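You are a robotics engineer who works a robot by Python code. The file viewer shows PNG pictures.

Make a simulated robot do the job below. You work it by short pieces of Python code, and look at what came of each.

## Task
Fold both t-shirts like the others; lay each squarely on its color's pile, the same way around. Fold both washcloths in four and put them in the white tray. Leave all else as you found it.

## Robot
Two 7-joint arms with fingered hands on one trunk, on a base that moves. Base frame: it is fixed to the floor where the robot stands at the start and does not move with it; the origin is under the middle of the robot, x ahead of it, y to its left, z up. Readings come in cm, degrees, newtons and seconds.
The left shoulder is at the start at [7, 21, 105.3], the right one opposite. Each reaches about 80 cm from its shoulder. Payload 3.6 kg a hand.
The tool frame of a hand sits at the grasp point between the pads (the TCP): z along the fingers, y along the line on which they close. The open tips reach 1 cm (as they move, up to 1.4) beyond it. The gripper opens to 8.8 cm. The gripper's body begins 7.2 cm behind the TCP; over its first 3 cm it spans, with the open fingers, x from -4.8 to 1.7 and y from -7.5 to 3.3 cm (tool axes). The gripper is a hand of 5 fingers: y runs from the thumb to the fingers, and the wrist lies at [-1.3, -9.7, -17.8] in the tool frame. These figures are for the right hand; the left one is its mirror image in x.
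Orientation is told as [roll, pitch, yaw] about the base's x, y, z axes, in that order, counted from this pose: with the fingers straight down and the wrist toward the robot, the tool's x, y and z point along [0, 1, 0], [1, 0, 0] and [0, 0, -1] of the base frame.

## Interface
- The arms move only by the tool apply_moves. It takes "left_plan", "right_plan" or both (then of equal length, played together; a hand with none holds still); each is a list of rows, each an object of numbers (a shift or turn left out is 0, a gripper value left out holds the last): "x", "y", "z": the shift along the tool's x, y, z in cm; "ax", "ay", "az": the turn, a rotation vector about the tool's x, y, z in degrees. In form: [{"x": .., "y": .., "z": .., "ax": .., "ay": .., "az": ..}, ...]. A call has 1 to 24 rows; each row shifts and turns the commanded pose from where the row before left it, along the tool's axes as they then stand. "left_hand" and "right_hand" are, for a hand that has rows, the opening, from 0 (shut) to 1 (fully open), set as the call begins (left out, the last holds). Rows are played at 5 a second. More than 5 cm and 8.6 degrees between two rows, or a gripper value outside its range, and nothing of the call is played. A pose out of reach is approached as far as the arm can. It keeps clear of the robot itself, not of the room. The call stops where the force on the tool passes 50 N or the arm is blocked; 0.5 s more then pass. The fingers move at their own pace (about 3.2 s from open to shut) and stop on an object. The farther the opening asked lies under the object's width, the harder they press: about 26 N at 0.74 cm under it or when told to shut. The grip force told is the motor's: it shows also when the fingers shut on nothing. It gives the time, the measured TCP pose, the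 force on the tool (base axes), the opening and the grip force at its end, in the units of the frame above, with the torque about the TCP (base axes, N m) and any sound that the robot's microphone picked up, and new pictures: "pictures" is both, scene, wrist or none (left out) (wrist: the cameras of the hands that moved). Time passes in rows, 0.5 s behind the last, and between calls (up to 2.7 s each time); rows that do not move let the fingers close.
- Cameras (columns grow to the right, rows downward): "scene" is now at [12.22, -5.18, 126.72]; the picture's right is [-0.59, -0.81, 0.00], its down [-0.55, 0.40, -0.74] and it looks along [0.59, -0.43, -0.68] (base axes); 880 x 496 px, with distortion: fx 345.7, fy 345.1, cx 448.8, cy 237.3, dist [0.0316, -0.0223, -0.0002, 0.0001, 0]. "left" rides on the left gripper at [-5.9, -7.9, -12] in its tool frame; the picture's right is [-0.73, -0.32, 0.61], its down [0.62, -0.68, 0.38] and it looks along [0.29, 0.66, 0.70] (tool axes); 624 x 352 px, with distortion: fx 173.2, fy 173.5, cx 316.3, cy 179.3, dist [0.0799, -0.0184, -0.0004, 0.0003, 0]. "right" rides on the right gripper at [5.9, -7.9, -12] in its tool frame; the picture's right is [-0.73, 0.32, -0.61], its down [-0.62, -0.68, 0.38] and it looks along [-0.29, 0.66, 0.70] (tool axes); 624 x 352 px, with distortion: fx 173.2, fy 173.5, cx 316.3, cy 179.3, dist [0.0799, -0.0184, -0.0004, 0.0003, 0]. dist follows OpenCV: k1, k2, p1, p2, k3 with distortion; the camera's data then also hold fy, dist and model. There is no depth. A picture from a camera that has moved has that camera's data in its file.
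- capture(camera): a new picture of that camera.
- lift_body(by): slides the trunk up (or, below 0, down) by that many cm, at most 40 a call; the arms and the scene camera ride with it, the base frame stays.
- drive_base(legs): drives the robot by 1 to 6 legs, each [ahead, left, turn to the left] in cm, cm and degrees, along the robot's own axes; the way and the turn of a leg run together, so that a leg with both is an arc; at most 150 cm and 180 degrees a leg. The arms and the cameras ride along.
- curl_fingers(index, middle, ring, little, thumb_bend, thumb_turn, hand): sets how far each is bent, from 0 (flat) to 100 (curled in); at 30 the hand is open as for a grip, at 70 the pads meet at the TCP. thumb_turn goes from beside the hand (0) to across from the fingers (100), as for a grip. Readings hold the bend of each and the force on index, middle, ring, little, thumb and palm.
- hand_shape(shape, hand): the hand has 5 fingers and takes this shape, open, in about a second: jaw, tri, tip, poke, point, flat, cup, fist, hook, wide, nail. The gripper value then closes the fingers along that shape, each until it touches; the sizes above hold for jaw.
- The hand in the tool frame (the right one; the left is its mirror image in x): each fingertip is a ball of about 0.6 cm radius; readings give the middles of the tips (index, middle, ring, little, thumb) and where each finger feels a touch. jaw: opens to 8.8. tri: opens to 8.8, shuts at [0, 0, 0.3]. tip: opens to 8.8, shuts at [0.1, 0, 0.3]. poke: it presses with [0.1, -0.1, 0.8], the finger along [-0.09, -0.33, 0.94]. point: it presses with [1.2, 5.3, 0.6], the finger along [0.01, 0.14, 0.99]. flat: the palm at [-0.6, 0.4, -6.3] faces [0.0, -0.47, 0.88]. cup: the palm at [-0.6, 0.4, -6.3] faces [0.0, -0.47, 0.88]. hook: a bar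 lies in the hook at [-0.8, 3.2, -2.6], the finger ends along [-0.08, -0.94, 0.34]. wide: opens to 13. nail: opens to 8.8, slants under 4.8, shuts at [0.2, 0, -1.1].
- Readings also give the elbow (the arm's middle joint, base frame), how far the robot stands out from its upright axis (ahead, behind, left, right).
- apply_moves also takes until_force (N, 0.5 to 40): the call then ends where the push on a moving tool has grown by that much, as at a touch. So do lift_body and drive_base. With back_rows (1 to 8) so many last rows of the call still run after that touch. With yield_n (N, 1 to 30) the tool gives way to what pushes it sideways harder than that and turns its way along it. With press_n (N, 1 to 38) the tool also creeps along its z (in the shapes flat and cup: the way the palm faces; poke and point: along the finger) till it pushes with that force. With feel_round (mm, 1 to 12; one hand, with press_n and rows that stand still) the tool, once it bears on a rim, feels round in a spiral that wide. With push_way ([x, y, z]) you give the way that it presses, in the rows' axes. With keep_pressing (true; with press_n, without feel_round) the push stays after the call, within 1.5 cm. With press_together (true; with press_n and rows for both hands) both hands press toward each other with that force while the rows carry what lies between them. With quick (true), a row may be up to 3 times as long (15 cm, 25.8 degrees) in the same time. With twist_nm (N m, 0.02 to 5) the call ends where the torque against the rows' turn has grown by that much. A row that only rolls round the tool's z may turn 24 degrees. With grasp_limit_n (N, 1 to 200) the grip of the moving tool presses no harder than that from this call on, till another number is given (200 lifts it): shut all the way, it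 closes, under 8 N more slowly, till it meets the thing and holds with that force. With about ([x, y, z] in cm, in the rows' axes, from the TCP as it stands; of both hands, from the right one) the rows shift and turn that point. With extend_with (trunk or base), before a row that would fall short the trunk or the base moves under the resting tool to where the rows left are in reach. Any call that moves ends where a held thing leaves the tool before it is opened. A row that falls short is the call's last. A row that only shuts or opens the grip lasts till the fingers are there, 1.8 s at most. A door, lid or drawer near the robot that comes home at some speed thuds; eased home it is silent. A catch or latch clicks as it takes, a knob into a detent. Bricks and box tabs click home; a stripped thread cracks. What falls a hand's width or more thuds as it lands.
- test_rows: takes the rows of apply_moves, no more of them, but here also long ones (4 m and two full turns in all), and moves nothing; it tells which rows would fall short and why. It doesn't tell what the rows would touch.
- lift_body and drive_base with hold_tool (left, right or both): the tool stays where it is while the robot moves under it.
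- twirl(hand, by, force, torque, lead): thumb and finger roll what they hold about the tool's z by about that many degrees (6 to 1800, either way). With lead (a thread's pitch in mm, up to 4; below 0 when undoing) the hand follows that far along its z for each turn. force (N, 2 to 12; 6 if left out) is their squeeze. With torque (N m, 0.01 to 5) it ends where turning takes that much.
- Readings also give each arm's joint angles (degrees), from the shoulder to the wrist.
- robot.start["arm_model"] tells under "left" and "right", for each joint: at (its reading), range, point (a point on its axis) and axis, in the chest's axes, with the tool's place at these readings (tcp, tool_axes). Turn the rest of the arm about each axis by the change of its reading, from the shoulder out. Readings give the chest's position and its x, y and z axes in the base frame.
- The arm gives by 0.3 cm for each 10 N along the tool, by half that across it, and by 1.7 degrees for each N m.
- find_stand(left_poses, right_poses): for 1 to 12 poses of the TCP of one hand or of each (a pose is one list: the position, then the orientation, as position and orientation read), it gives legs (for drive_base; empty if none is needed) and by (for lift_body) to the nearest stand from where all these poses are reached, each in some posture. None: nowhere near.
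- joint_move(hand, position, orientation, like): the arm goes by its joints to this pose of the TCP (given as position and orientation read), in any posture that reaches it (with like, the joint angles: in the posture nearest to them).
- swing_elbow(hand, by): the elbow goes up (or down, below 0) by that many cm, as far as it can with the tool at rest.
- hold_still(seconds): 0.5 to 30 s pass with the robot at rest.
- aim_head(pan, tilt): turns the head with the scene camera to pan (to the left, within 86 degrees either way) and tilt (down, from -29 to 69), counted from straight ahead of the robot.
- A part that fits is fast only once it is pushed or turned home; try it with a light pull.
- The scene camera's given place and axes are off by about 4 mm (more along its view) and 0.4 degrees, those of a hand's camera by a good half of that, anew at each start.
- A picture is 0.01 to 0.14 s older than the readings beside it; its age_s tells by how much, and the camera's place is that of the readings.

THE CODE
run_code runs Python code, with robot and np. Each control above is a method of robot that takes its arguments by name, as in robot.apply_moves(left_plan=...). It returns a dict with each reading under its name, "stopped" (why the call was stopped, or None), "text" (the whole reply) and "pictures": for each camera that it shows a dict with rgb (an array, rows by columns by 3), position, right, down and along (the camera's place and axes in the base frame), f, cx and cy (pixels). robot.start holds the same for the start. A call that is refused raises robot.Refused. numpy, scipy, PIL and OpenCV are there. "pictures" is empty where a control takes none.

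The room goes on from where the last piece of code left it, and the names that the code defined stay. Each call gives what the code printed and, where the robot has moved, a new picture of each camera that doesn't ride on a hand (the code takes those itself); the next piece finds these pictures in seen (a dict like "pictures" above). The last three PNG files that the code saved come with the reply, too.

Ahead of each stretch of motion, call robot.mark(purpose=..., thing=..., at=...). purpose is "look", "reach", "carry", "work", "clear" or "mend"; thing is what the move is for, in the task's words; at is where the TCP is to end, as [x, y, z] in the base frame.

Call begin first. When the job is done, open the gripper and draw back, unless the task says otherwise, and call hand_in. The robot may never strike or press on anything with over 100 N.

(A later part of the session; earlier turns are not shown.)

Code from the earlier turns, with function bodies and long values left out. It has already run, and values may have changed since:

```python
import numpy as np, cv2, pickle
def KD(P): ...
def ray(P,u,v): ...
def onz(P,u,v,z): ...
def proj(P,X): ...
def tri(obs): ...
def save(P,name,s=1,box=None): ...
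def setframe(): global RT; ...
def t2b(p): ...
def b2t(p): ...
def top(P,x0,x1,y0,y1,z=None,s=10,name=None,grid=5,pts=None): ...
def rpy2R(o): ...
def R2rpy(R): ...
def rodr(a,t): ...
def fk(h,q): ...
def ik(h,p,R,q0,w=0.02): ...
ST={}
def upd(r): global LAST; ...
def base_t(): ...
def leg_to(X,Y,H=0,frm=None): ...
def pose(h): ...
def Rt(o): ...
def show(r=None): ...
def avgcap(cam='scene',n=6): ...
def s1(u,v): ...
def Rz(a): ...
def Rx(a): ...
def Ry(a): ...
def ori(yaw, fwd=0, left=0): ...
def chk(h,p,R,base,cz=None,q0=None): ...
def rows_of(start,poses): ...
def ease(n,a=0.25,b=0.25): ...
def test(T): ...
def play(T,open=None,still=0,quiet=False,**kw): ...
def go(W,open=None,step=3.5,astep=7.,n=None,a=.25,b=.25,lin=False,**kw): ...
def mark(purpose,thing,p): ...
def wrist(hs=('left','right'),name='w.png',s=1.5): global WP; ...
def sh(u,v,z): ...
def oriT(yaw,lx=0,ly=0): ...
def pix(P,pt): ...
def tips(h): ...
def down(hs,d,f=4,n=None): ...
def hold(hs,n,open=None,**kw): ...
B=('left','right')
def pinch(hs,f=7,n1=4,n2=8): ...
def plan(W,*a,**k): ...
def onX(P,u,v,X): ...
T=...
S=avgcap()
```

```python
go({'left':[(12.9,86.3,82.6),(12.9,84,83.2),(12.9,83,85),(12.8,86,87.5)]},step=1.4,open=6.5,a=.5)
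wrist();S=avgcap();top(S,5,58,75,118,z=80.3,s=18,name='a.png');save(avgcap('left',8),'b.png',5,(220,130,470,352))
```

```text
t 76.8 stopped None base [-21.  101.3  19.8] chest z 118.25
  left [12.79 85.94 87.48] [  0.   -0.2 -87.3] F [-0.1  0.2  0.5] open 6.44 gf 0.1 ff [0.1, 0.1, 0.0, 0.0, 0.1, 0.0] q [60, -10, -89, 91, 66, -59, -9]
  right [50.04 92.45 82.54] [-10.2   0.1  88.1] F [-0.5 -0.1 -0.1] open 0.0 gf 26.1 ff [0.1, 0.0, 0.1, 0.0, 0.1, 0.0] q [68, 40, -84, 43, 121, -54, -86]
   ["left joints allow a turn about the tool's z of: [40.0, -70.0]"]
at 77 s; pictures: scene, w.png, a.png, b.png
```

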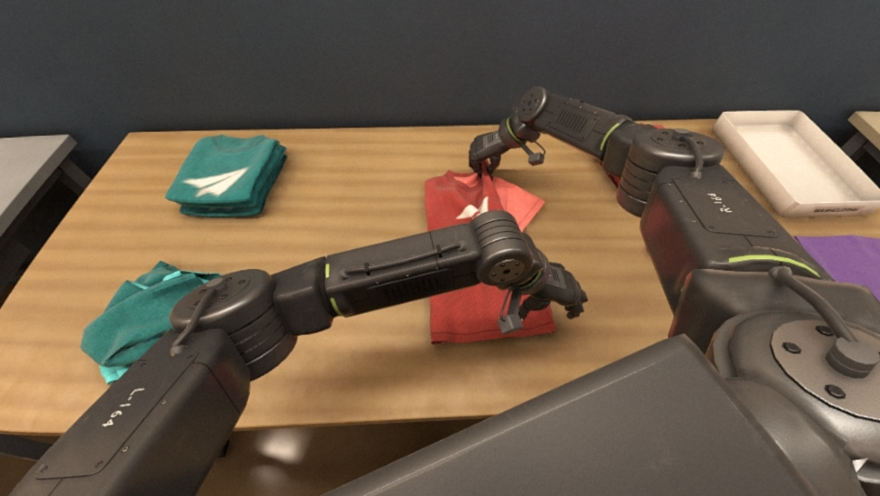

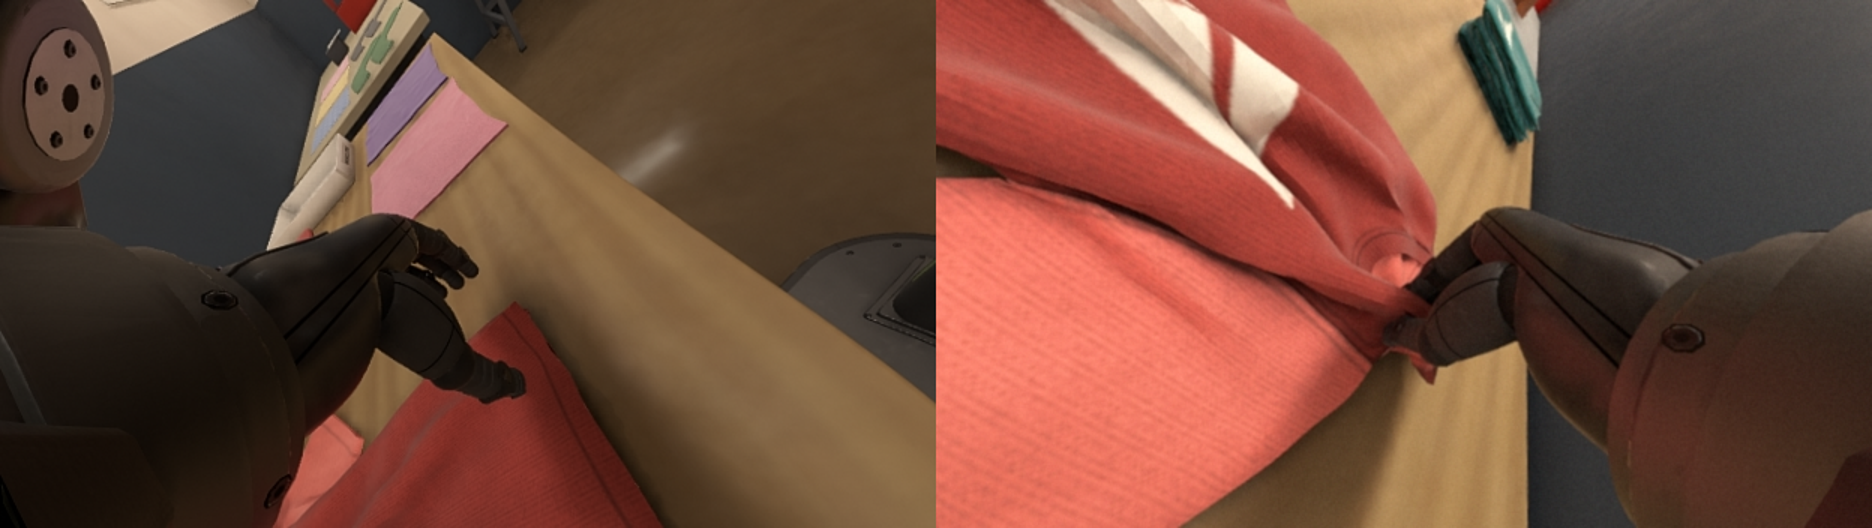

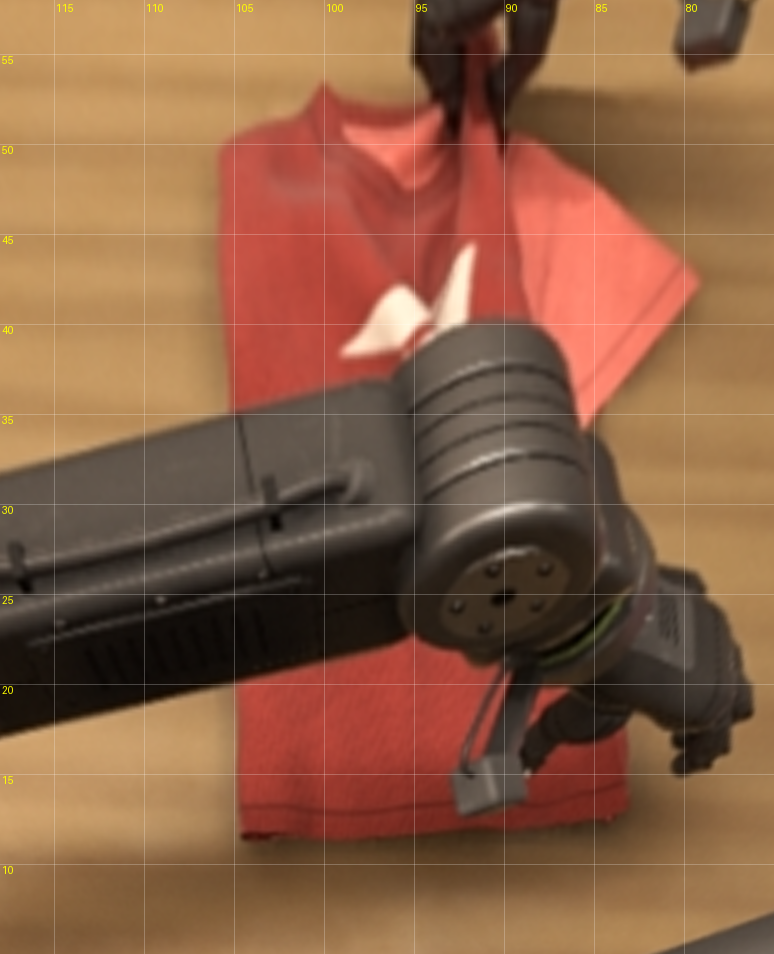

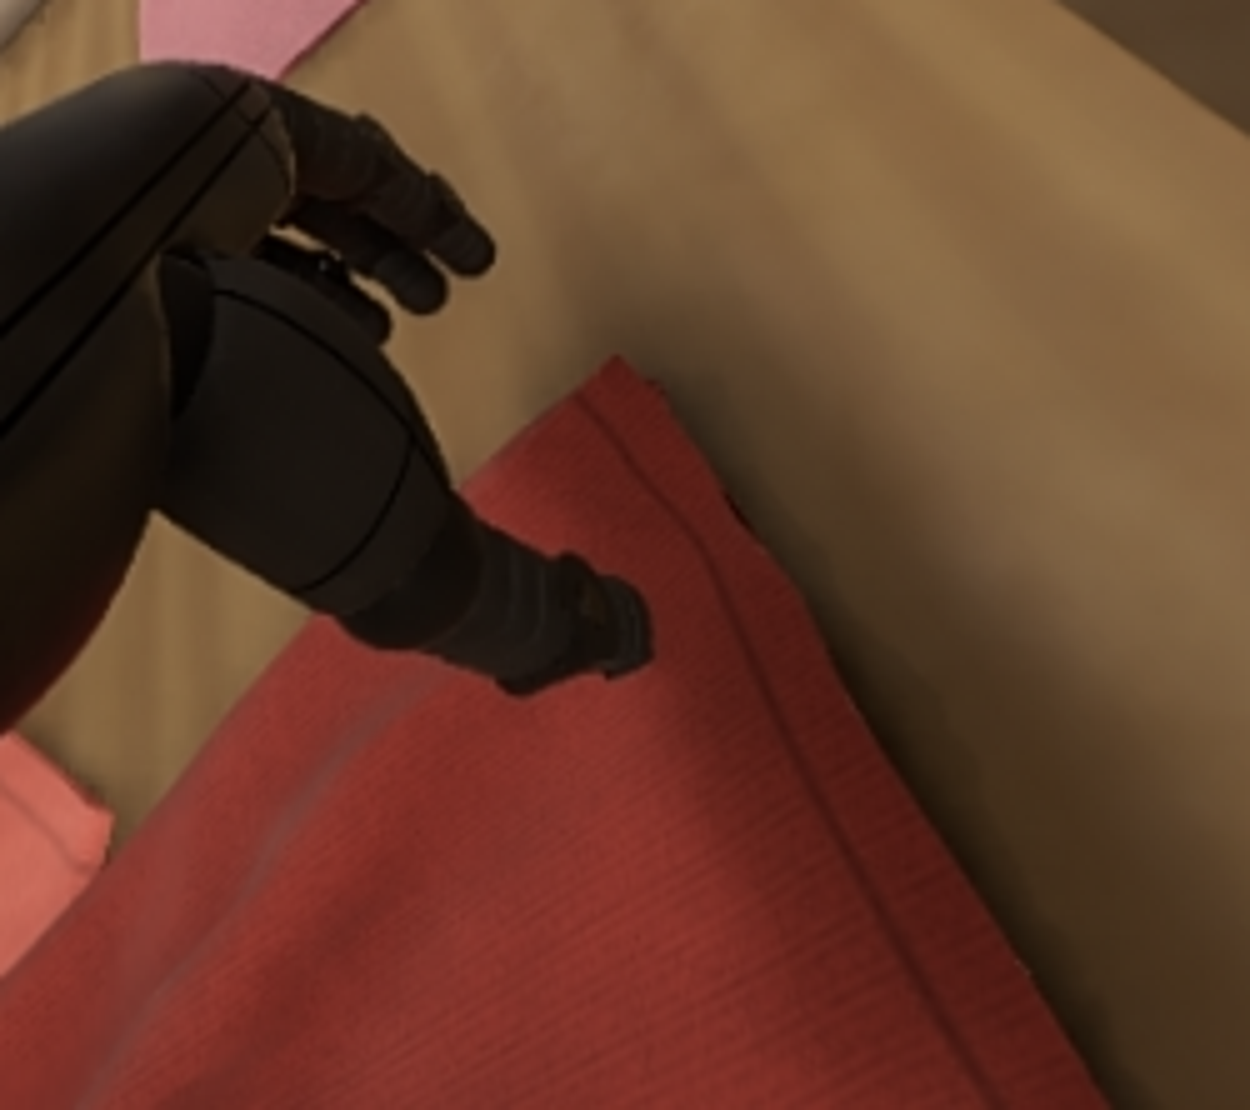

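```python
mark("mend","red t-shirt, lift by left fold to let the layers fall straight",(13.7,102.2,81.3))
hold(('right',),3,open=3.0)
go({'right':[(50,92.5,87.5),(48.6,99,88),((47.8,103.2,86),oriT(86,-5))],'left':[(13,90,88),(13.5,98,88),(13.7,102.2,86)]},step=3,open=6.2)
wrist();S=avgcap();top(S,5,58,75,118,z=80.3,s=18,name='a.png');
```

```text
t 78.1 stopped None base [-21.  101.3  19.8] chest z 118.24
  left [12.82 85.93 87.49] [ -0.   -0.1 -87.3] F [ 0.1 -0.2 -0.2] open 6.44 gf 0.0 ff [0.0, 0.0, 0.0, 0.1, 0.0, 0.0] q [60, -10, -89, 91, 66, -59, -9]
  right [50.05 92.44 82.53] [-10.2   0.1  88.1] F [-0.1  0.  -0.4] open 3.13 gf 0.1 ff [0.0, 0.1, 0.0, 0.1, 0.0, 0.0] q [68, 40, -84, 43, 121, -54, -86]
   ["right joints allow a turn about the tool's z of: [30.0, -10.0]"]
t 80.5 stopped None base [-21.  101.3  19.8] chest z 118.24
  left [ 13.64 102.27  85.98] [  0.   -0.2 -87.3] F [0.1 0.3 0.6] open 6.1 gf 0.1 ff [0.1, 0.0, 0.0, 0.0, 0.0, 0.0] q [60, 18, -86, 107, 75, -58, -23]
  right [ 47.8  103.27  86.03] [-4.9 -0.1 85.9] F [ 0.1 -0.   0. ] open 5.98 gf 0.1 ff [0.1, 0.0, 0.1, 0.1, 0.1, 0.1] q [75, 33, -90, 50, 117, -51, -66]
   ["left joints allow a turn about the tool's z of: [100.0, -60.0]", "right joints allow a turn about the tool's z of: [20.0, -10.0]"]
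at 80 s; pictures: scene, w.png, a.png
```

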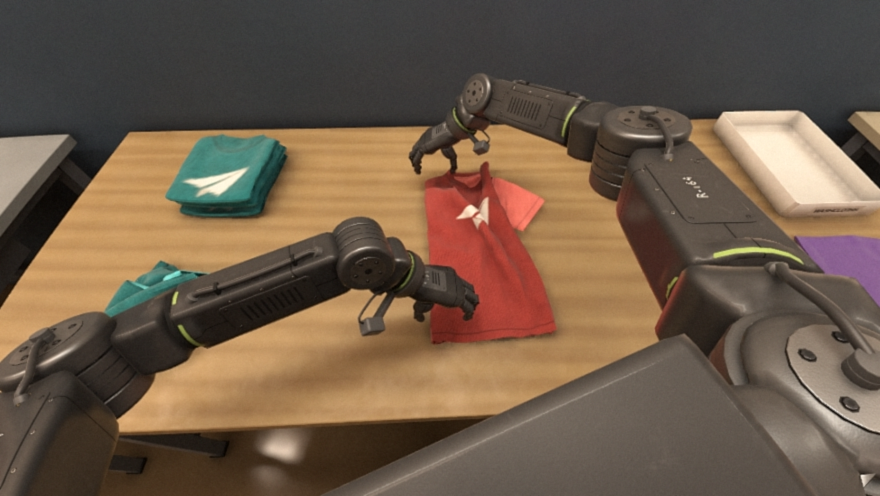

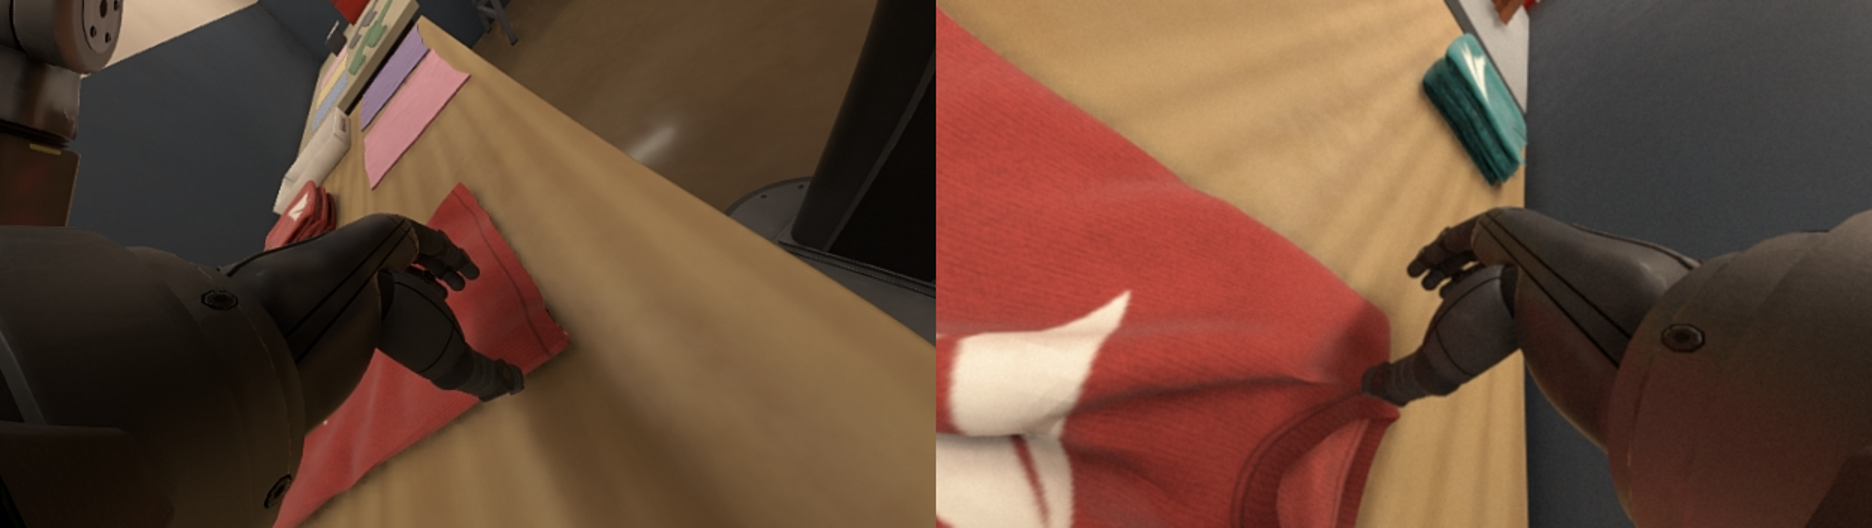

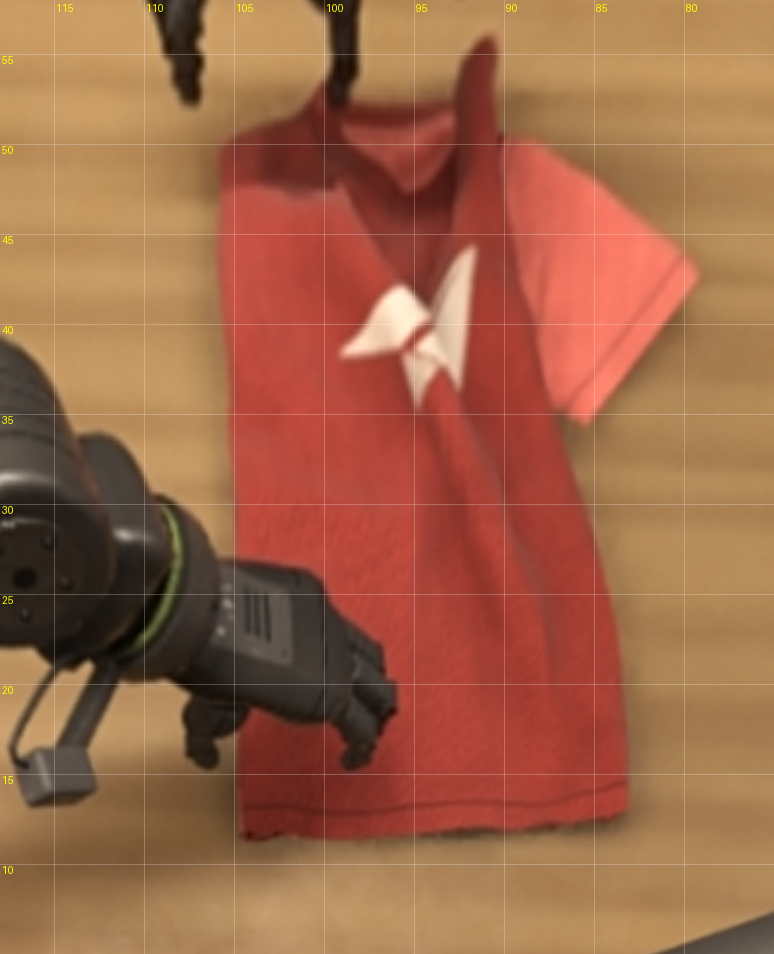

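```python
go({'right':[((47.3,103.1,81.9),oriT(86,-4))],'left':[(13.3,102.0,81.9)]},step=2,quiet=True)
pinch(B,f=9,n1=5,n2=10)
print(ST['right_fingertips'],ST['left_fingertips'])
T=plan({'right':[((47.4,102,85),oriT(86,-6)),((47.5,95,96),oriT(86,-10)),(47.5,88,107.5)],'left':[(13.2,101,85),(13.0,94.5,96),(12.9,88,107.5)]},step=3)
test(T);play(T);wrist();save(avgcap(),'s.png',3,(330,20,690,380))
```

```text
t 83.1 stopped None base [-21.  101.3  19.9] chest z 118.29
  left [ 13.17 102.03  81.08] [  0.1  -0.8 -87.2] F [1.  0.8 9.7] open 6.32 gf 0.1 ff [0.0, 0.0, 0.0, 0.0, 0.0, 0.1] q [56, 17, -89, 102, 72, -53, -27]
  right [ 47.34 103.18  81.03] [-3.9  0.6 85.9] F [-1.1  0.2 10. ] open 6.32 gf 0.2 ff [0.0, 0.0, 0.1, 0.0, 0.1, 0.0] q [69, 28, -87, 39, 118, -51, -73]
   ["left joints allow a turn about the tool's z of: [100.0, -70.0]", "right joints allow a turn about the tool's z of: [20.0, -10.0]"]
t 88.7 stopped None base [-21.  101.3  19.8] chest z 118.27
  left [ 13.18 101.92  81.23] [ -0.   -0.3 -87.2] F [ 1.2 -0.5  9.4] open 0.0 gf 25.3 ff [0.0, 0.0, 0.1, 0.0, 0.0, 0.0] q [56, 17, -89, 102, 72, -54, -26]
  right [ 47.35 103.02  81.05] [-3.9  0.3 85.8] F [-2.2 -1.4  8.6] open 0.0 gf 26.2 ff [0.1, 0.1, 0.1, 0.0, 0.1, 0.0] q [69, 28, -87, 40, 118, -51, -73]
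   ["left joints allow a turn about the tool's z of: [100.0, -70.0]", "right joints allow a turn about the tool's z of: [20.0, -10.0]"]
[[0.51, -0.02, 0.31], [-0.96, -0.12, 0.4], [-2.27, -0.16, 0.04], [-3.62, -0.02, -1.03], [-0.19, -1.49, 0.19]] [[-0.44, 0.99, 0.36], [0.93, 0.96, 0.33], [2.42, 0.17, 0.03], [3.61, 3.3, -1.0], [0.05, -0.43, 0.41]]
13 rows: every row is in reach
left fingertips at the last pose, as now bent (base frame): [[105.3, 49.9, 106.6], [106.6, 49.4, 106.6], [108.3, 49.5, 106.9], [108.2, 46.2, 108.0], [106.3, 51.0, 106.6]]
right fingertips at the last pose, as now bent (base frame): [[136.9, 35.9, 106.6], [138.1, 35.1, 106.7], [139.2, 34.5, 107.4], [140.2, 34.0, 108.6], [136.7, 34.3, 106.8]]
t 92.1 stopped None base [-21.  101.3  19.8] chest z 118.24
  left [ 13.01  87.96 107.02] [ -0.2   0.  -87.3] F [ 0.   0.1 -0.4] open 0.0 gf 26.3 ff [0.1, 0.1, 0.0, 0.0, 0.0, 0.0] q [98, -8, -84, 98, 99, -57, -1]
  right [ 47.5   87.89 107.04] [-9.7 -0.4 86.1] F [-0.1  0.2 -0.5] open 0.0 gf 25.7 ff [0.0, 0.1, 0.0, 0.1, 0.1, 0.0] q [95, 58, -85, 68, 116, -72, -62]
   ["left joints allow a turn about the tool's z of: [50.0, -70.0]", "right joints allow a turn about the tool's z of: [150.0, -10.0]"]
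at 93 s; pictures: scene, w.png, s.png
```

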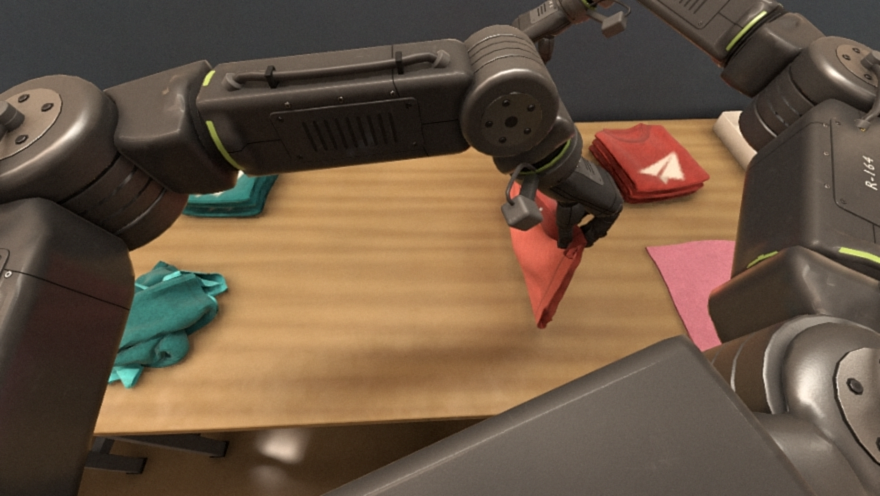

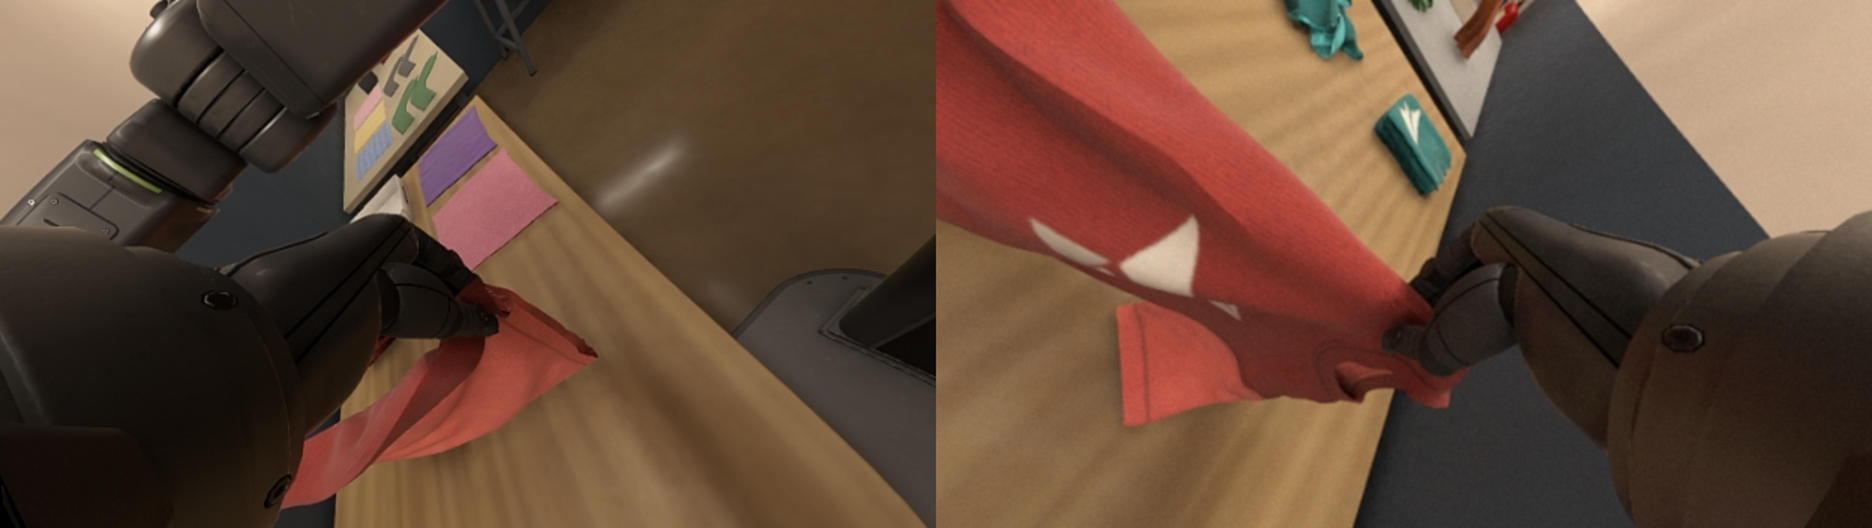

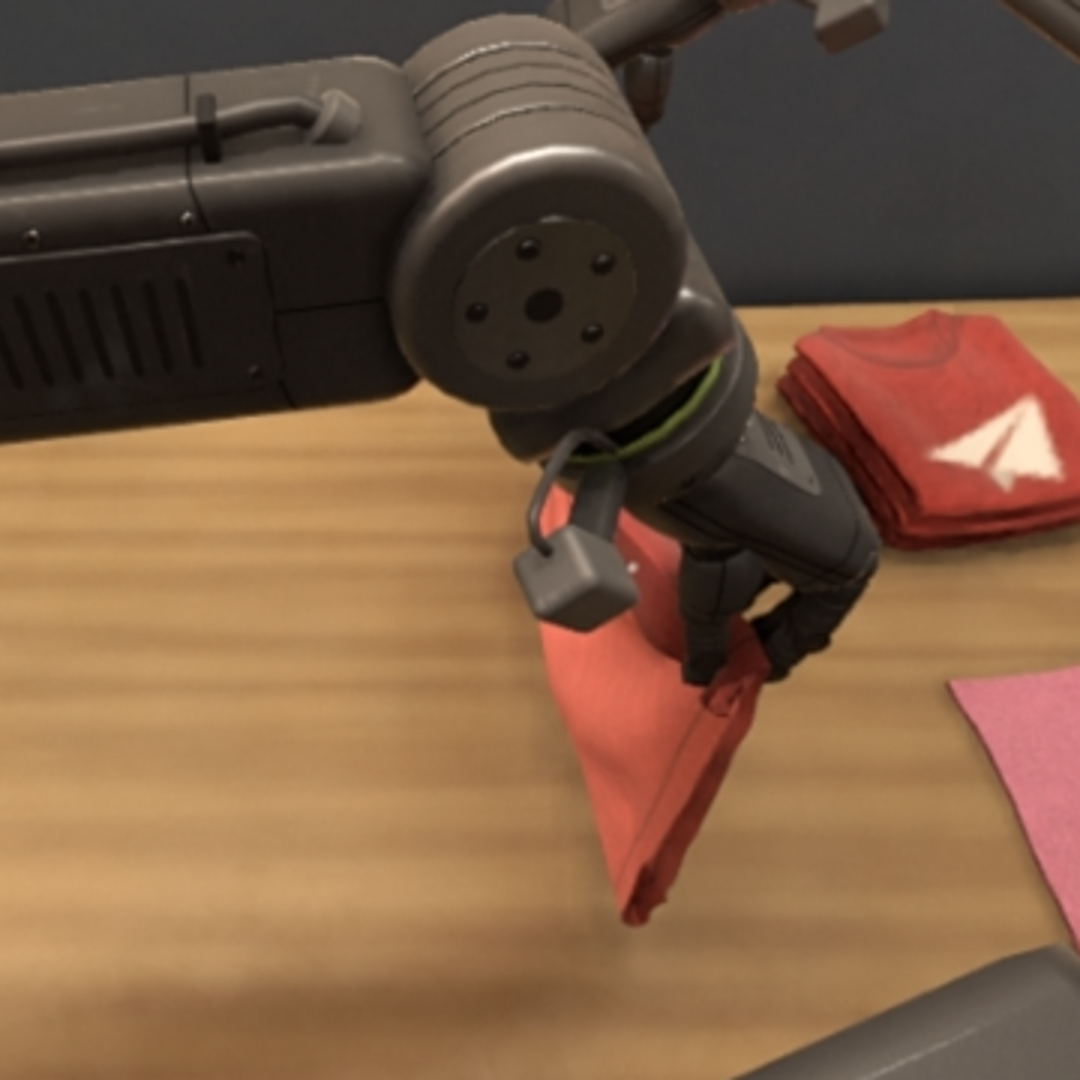

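```python
S=avgcap(n=10);Lw=avgcap('left',10)
X=b2t(tri([(S,541.3,326.8),(Lw,597/1.5-.5,355/1.5-.5)]));print(X,np.linalg.norm(X-pose('left')[0]))
save(S,'s.png',9,(505,225,605,335));save(Lw,'b.png',6,(180,160,420,352))
```

```text
[11.8478498  86.71448678 84.74862275] 22.336390450248942
at 93 s; pictures: s.png, b.png
```

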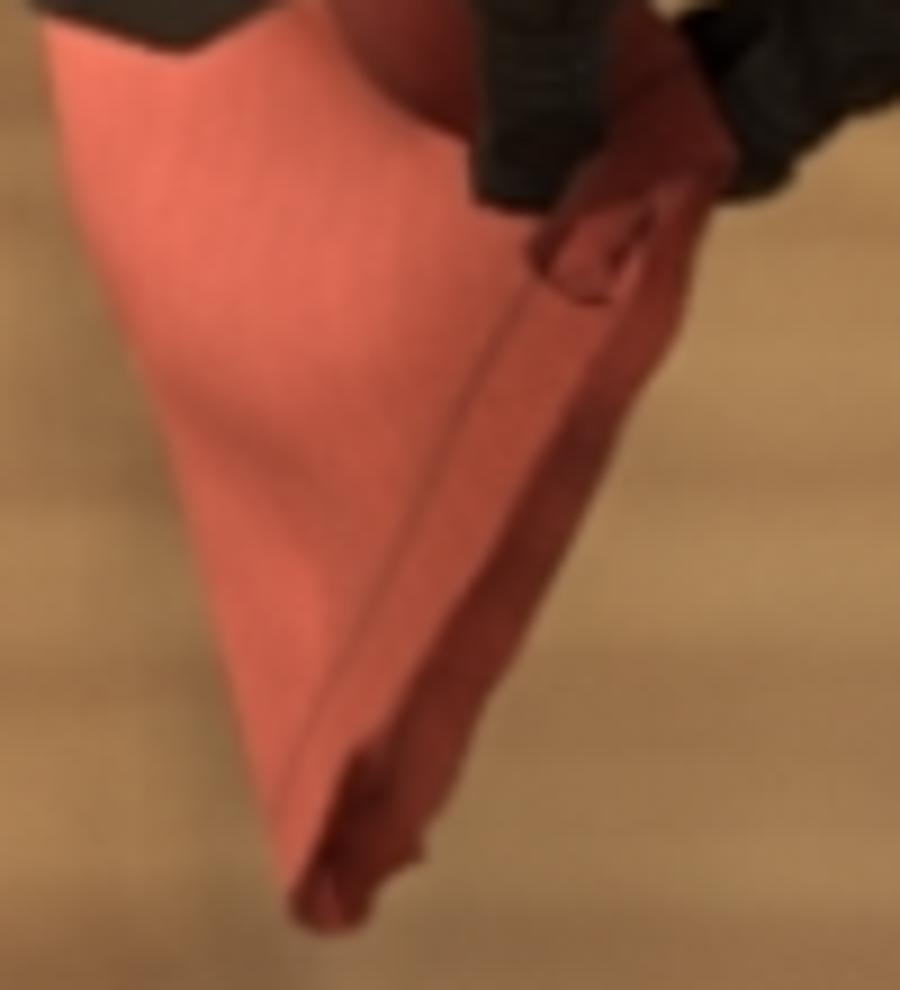

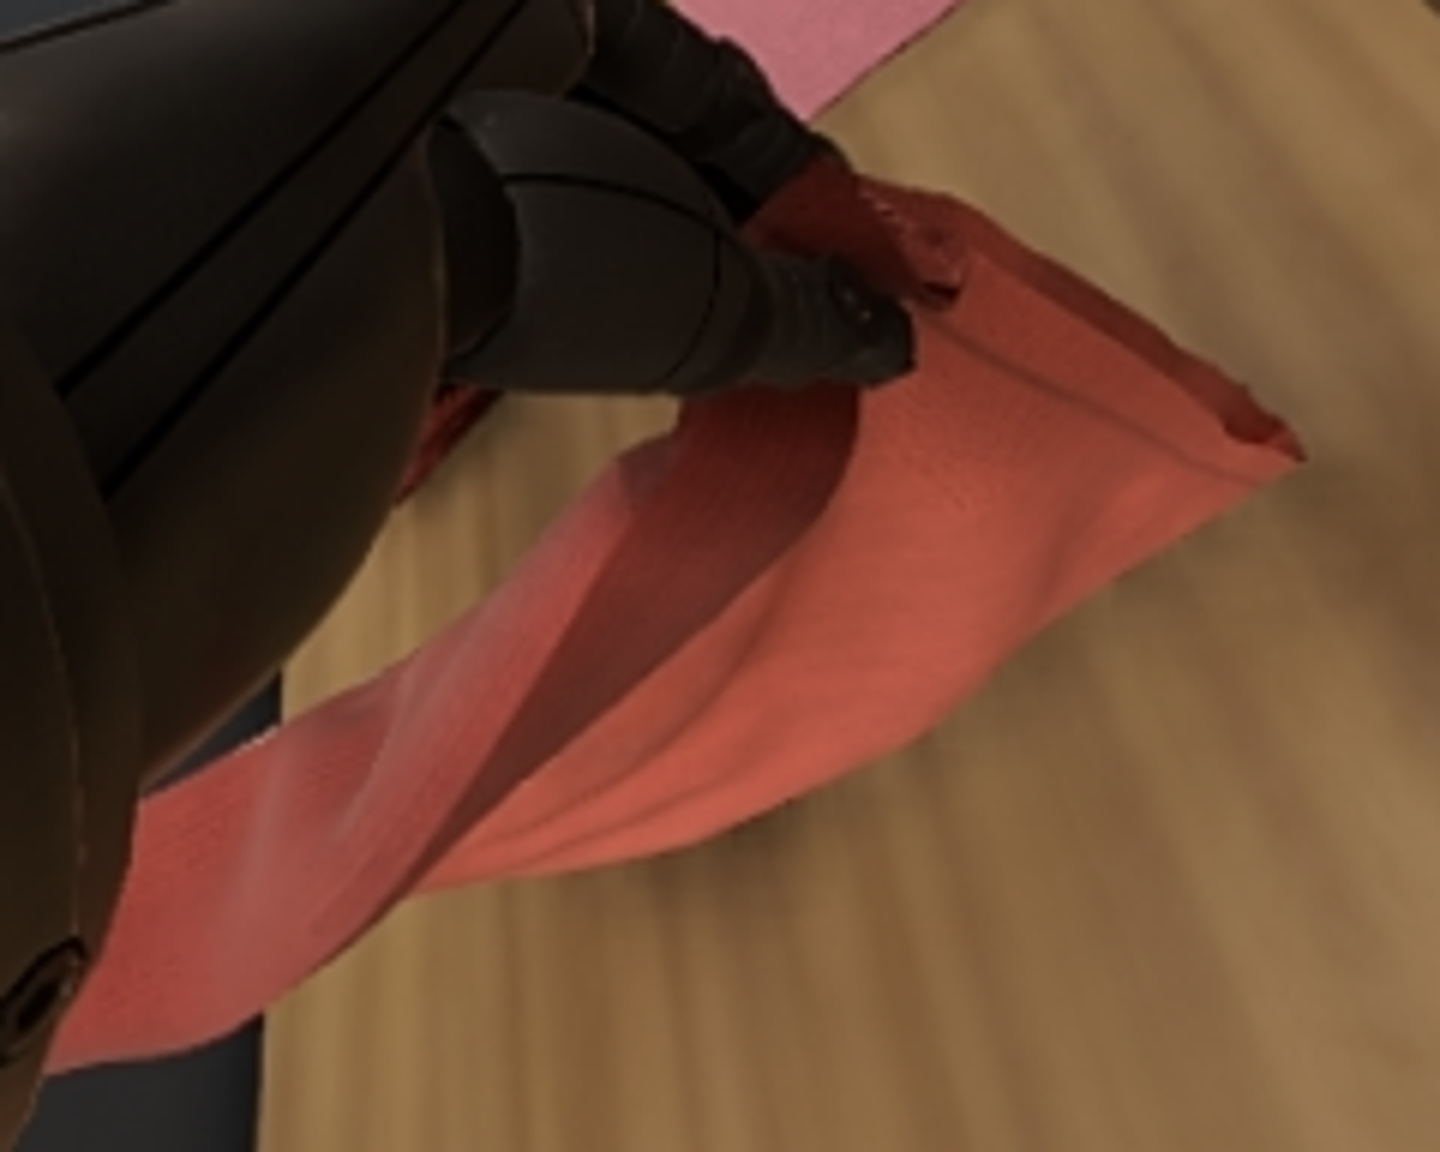

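```python
mark("mend","red t-shirt, lay flat again",(9,115,81.8))
T=plan({'right':[(44.5,92.5,103),(44.3,104,92.3),(44.3,111,85.5),((44.3,115.5,81.9),oriT(86,-8))],'left':[(9.3,92.3,103),(9,103.6,92.3),(9,110.4,85.5),(9,114.8,81.9)]},step=2.6)
test(T);play(T);wrist();S=avgcap();top(S,0,55,80,125,z=80.3,s=18,name='a.png');
```

```text
18 rows: every row is in reach
left fingertips at the last pose, as now bent (base frame): [[113.2, 75.8, 81.5], [114.5, 75.3, 81.5], [116.2, 75.5, 81.8], [116.1, 72.1, 82.9], [114.2, 76.9, 81.5]]
right fingertips at the last pose, as now bent (base frame): [[145.9, 62.1, 81.3], [147.1, 61.4, 81.4], [148.2, 60.6, 82.0], [149.3, 60.2, 83.2], [145.7, 60.5, 81.5]]
t 97.5 stopped None base [-21.  101.3  19.8] chest z 118.23
  left [  8.95 114.87  81.93] [ -0.1  -0.1 -87.3] F [0.5 0.3 0.5] open 0.0 gf 26.3 ff [0.0, 0.1, 0.0, 0.1, 0.0, 0.0] q [78, 39, -113, 117, 89, -35, -37]
  right [ 44.49 115.45  81.7 ] [-8.1  0.4 86.2] F [-0.5 -0.  -0.1] open 0.0 gf 25.9 ff [0.0, 0.0, 0.0, 0.1, 0.0, 0.1] q [71, 18, -89, 44, 105, -42, -55]
   ["left joints allow a turn about the tool's z of: [180.0, -80.0]", "right joints allow a turn about the tool's z of: [10.0, -10.0]"]
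at 98 s; pictures: scene, w.png, a.png
```

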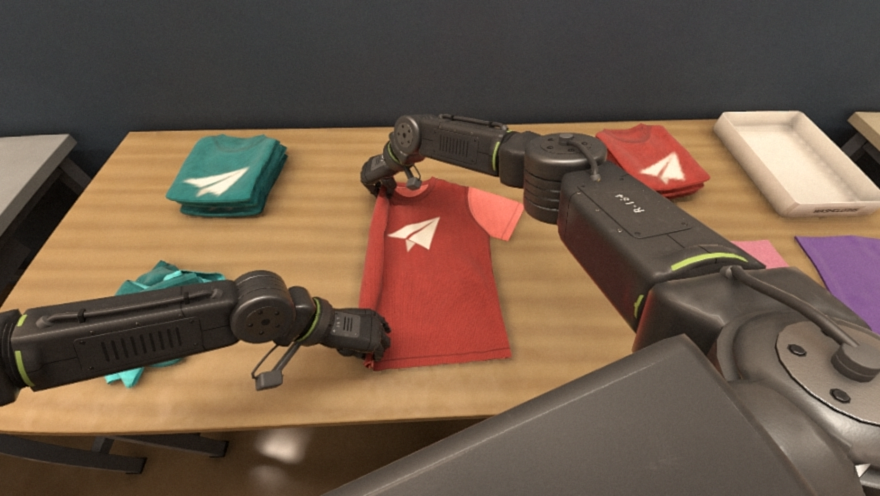

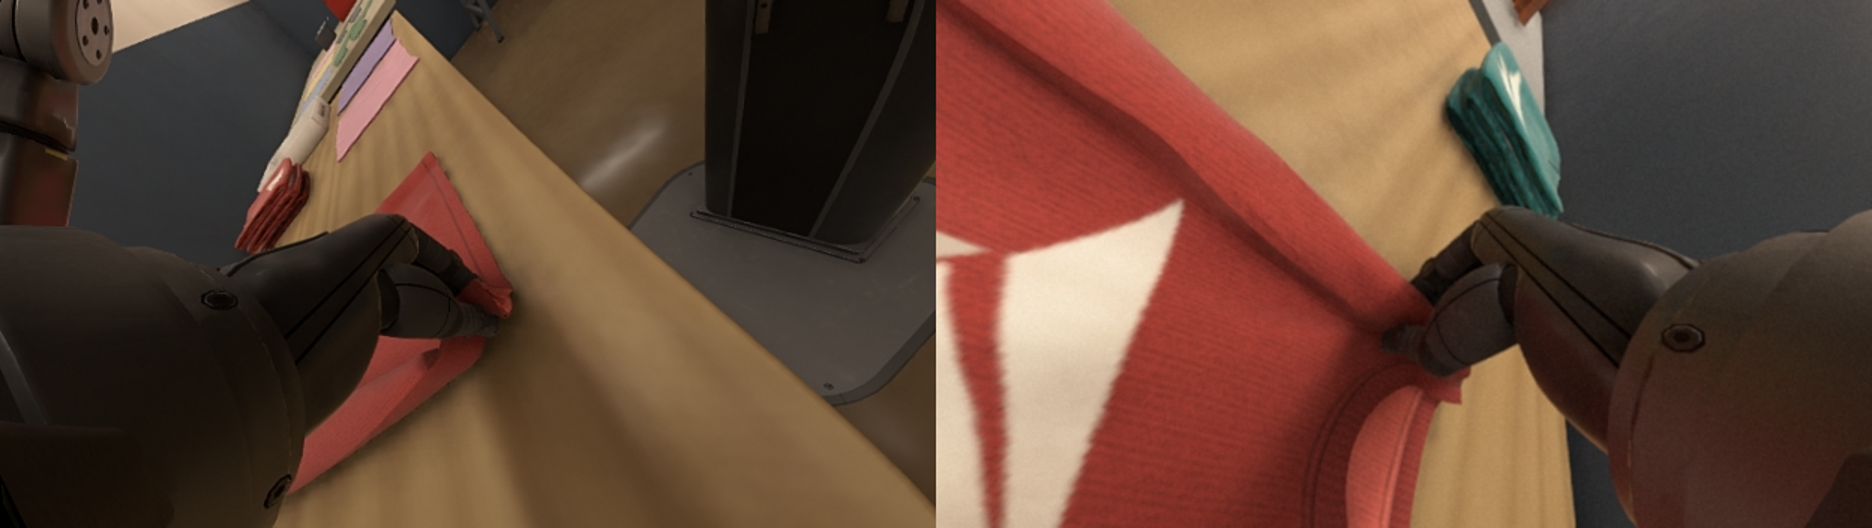

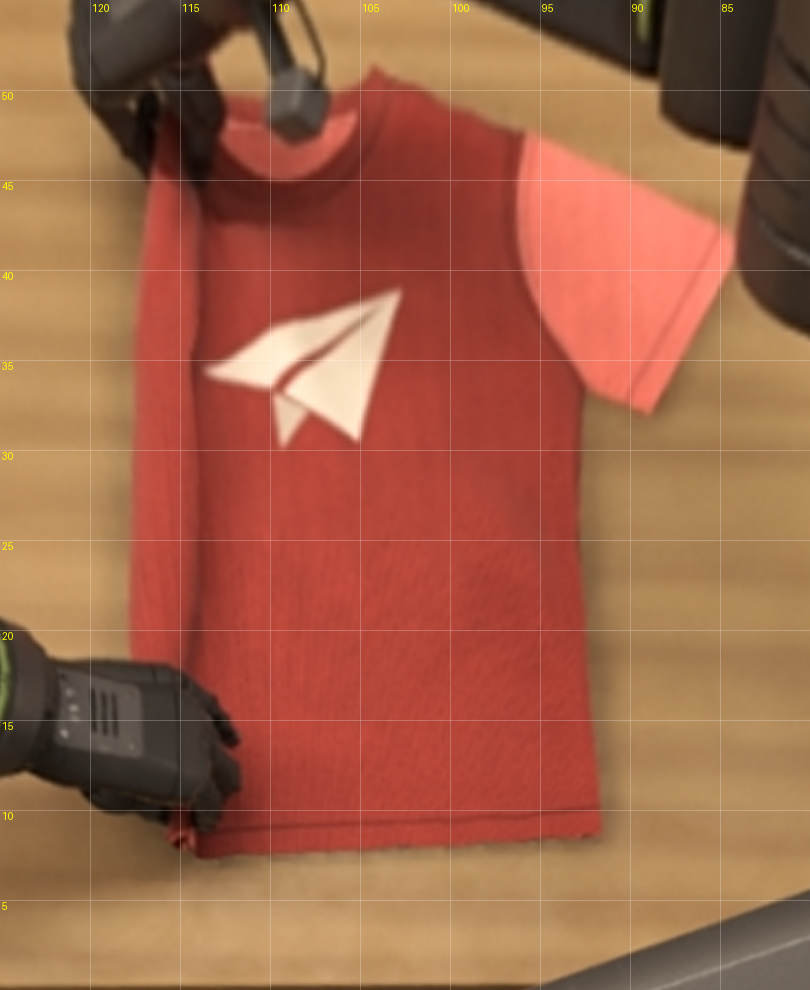

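```python
def release(hs,d,open=4.5,out=4.0,rise=6,step=1.3):
    d=np.array([d[0],d[1],0.])
    W={}
    for h in hs:
        p=pose(h)[0]
        W[h]=[p+d*0.2*out+[0,0,.05],p+d*0.7*out+[0,0,.7],p+d*out+[0,0,2.5],p+d*out+[0,0,rise]]
    return go(W,open=open,step=step,a=.5,b=0.1,quiet=True)
mark("clear","red t-shirt",(10.5,100,86))
release(B,(0,1),rise=5)
mark("reach","red t-shirt, right fold line",(10.5,100,81.3))
go({'right':[(45,112,88.5),((46,101,86),oriT(88,-2))],'left':[(9.5,111,88.5),(10.3,99.8,86)]},step=3.5,open=6.2)
wrist();S=avgcap();top(S,0,55,80,125,z=80.3,s=18,name='a.png');top(WP['right'],20,55,85,125,z=80.5,s=18,name='b.png');
```

```text
t 102.9 stopped None base [-21.  101.3  19.8] chest z 118.29
  left [10.41 99.71 86.  ] [ -0.2  -0.1 -87.3] F [-0.4  0.1  0.4] open 6.43 gf 0.0 ff [0.0, 0.1, 0.1, 0.1, 0.1, 0.1] q [81, 12, -109, 112, 76, -38, -5]
  right [ 45.96 100.93  85.92] [-1.9 -0.3 88. ] F [-0.3 -0.1 -0.3] open 6.14 gf 0.0 ff [0.0, 0.0, 0.0, 0.0, 0.1, 0.0] q [73, 38, -86, 55, 116, -55, -66]
   ["left joints allow a turn about the tool's z of: [100.0, -60.0]", "right joints allow a turn about the tool's z of: [30.0, -20.0]"]
at 103 s; pictures: scene, w.png, a.png, b.png
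```

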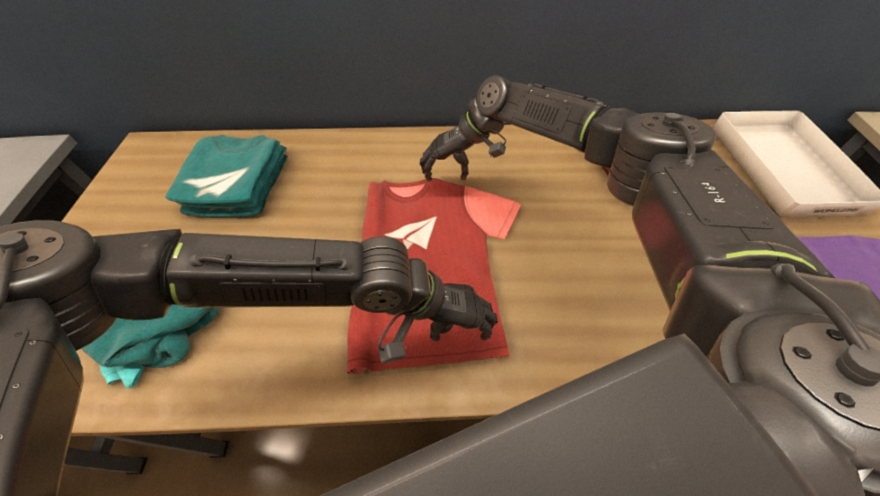

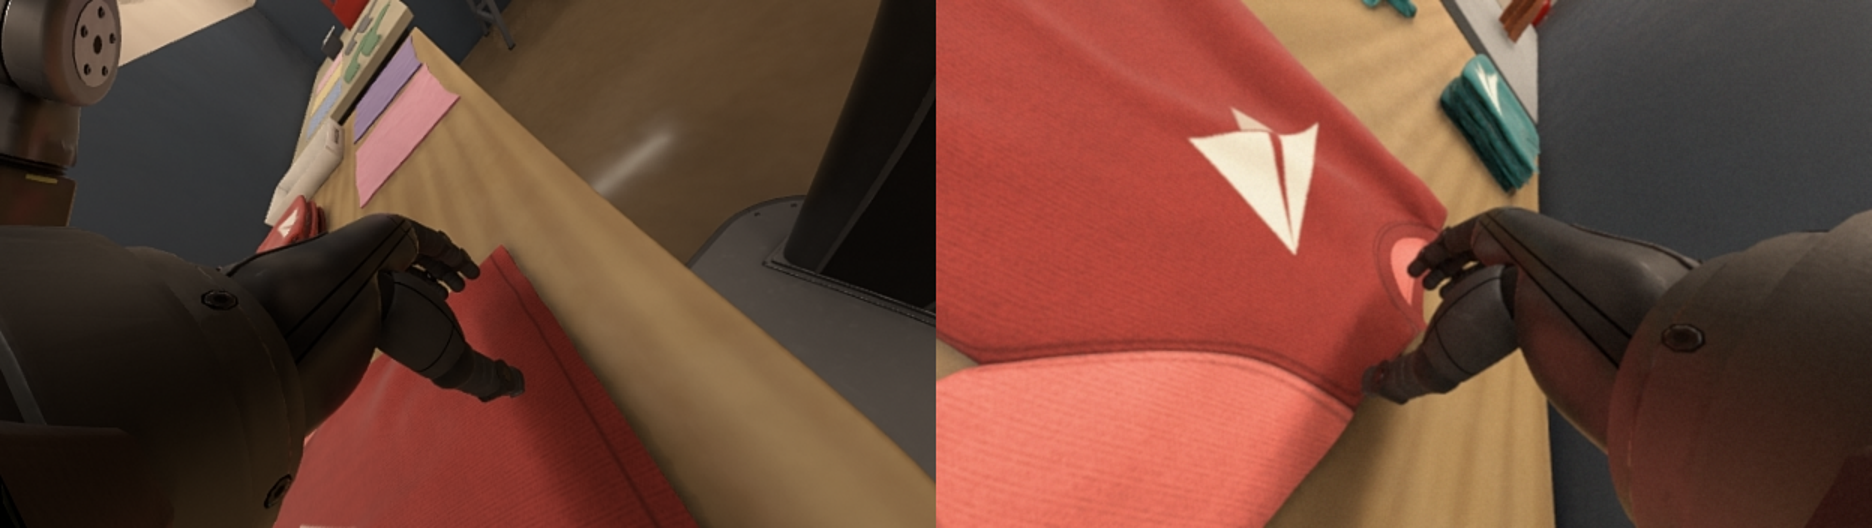

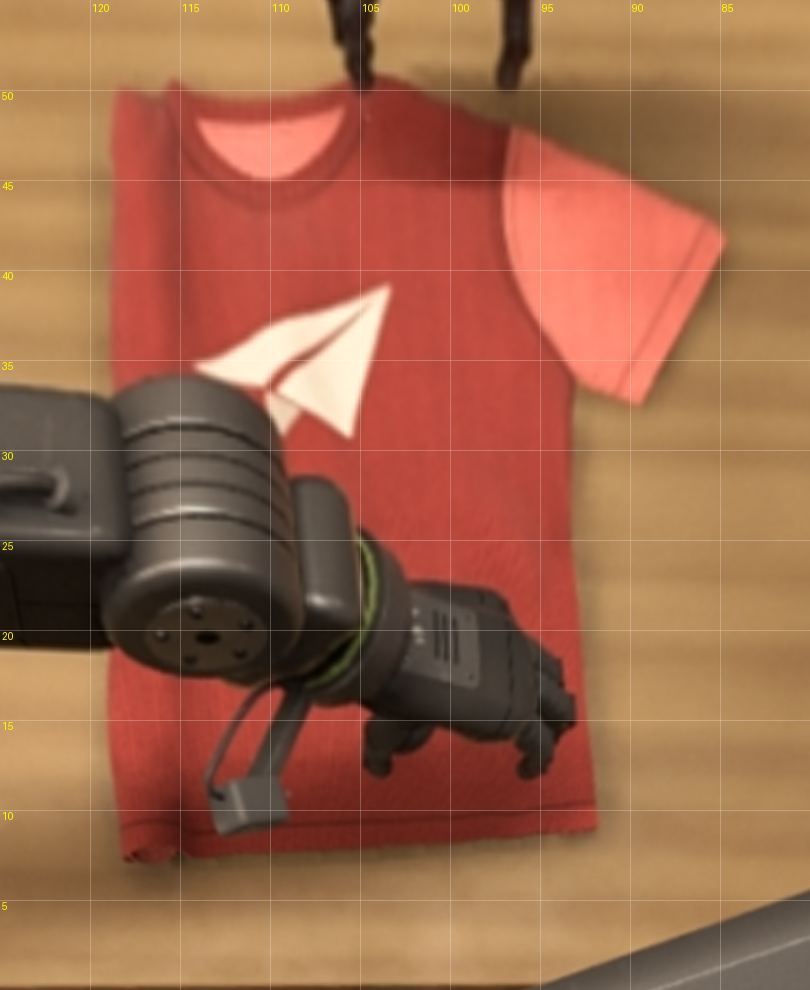

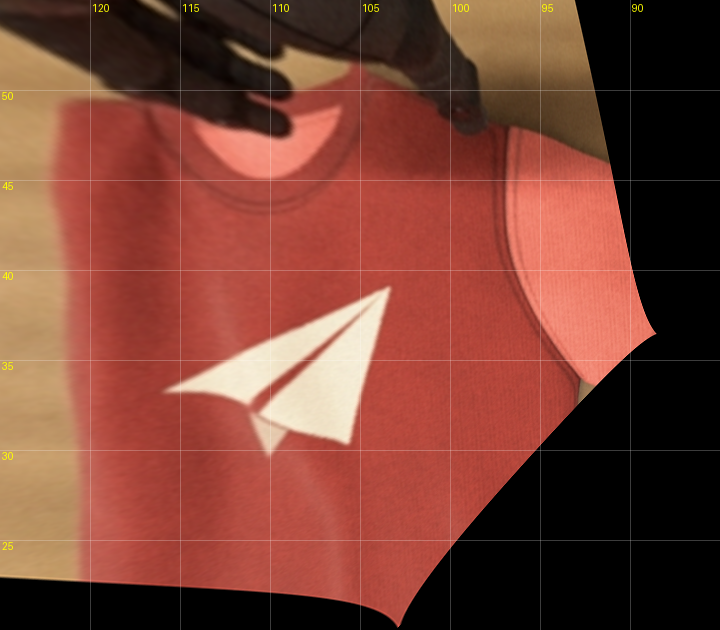

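```python
go({'right':[((46.7,101.3,81.7),oriT(89,-2))],'left':[((10.3,100.5,81.7),oriT(-88))]},step=2,quiet=True)
mark("work","red t-shirt, fold right side behind",(10.3,97,81.7))
pinch(B,f=9,n1=5,n2=10)
print(ST['right_fingertips'],ST['left_fingertips'])
go({'right':[(46.9,102.3,84.3)],'left':[(10.2,101.5,84.3)]},step=2)
wrist();S=avgcap();save(S,'s.png',5,(340,160,540,390));save(avgcap('left',8),'b.png',5,(220,130,470,352))
```

```text
t 105.6 stopped None base [-21.  101.3  19.8] chest z 118.31
  left [ 10.15 100.49  81.11] [ -0.1  -0.1 -87.8] F [ 0.4 -0.4  9.9] open 5.22 gf 0.6 ff [0.0, 0.0, 0.0, 0.1, 0.0, 0.1] q [75, 12, -112, 108, 74, -34, -10]
  right [ 46.81 101.34  81.05] [-2.2 -0.2 88.8] F [-0.1 -1.3 10.7] open 6.23 gf 0.0 ff [0.0, 0.0, 0.0, 0.0, 0.0, 0.1] q [68, 29, -82, 38, 118, -56, -77]
   ["left joints allow a turn about the tool's z of: [110.0, -70.0]", "right joints allow a turn about the tool's z of: [30.0, -10.0]"]
t 111.3 stopped None base [-21.  101.3  19.8] chest z 118.3
  left [ 10.2  100.5   81.15] [ -0.1  -0.4 -87.8] F [1.9 0.  9.2] open 0.81 gf 25.5 ff [0.0, 0.1, 0.1, 0.0, 0.0, 0.0] q [75, 13, -112, 108, 74, -34, -10]
  right [ 46.76 101.35  81.11] [-2.1  0.  88.9] F [-0.9  0.1  9.1] open 0.0 gf 26.3 ff [0.1, 0.0, 0.0, 0.0, 0.0, 0.0] q [68, 29, -82, 39, 118, -57, -77]
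   ["left joints allow a turn about the tool's z of: [110.0, -70.0]", "right joints allow a turn about the tool's z of: [30.0, -10.0]"]
[[0.58, 0.36, 0.35], [-0.85, 0.22, 0.46], [-2.32, -0.12, 0.03], [-3.6, -0.02, -1.05], [-0.09, -1.02, 0.29]] [[-0.35, 1.16, 0.36], [0.99, 0.94, 0.31], [2.31, 0.43, 0.09], [3.58, 0.64, -1.01], [-0.34, -0.07, -0.2]]
t 112.3 stopped None base [-21.  101.3  19.8] chest z 118.29
  left [ 10.27 101.52  84.05] [ -0.2  -0.1 -87.8] F [-0.2  0.1 -0.5] open 0.67 gf 25.7 ff [0.0, 0.0, 0.0, 0.0, 0.0, 0.0] q [79, 15, -110, 112, 76, -36, -9]
  right [ 46.94 102.24  83.87] [-2.1  0.1 89. ] F [-2.2 -0.6 -2.5] open 0.0 gf 26.1 ff [0.1, 0.0, 0.1, 0.0, 0.1, 0.0] q [70, 31, -83, 44, 115, -57, -71]
   ["left joints allow a turn about the tool's z of: [110.0, -70.0]", "right joints allow a turn about the tool's z of: [30.0, -10.0]"]
at 113 s; pictures: scene, w.png, s.png, b.png
```

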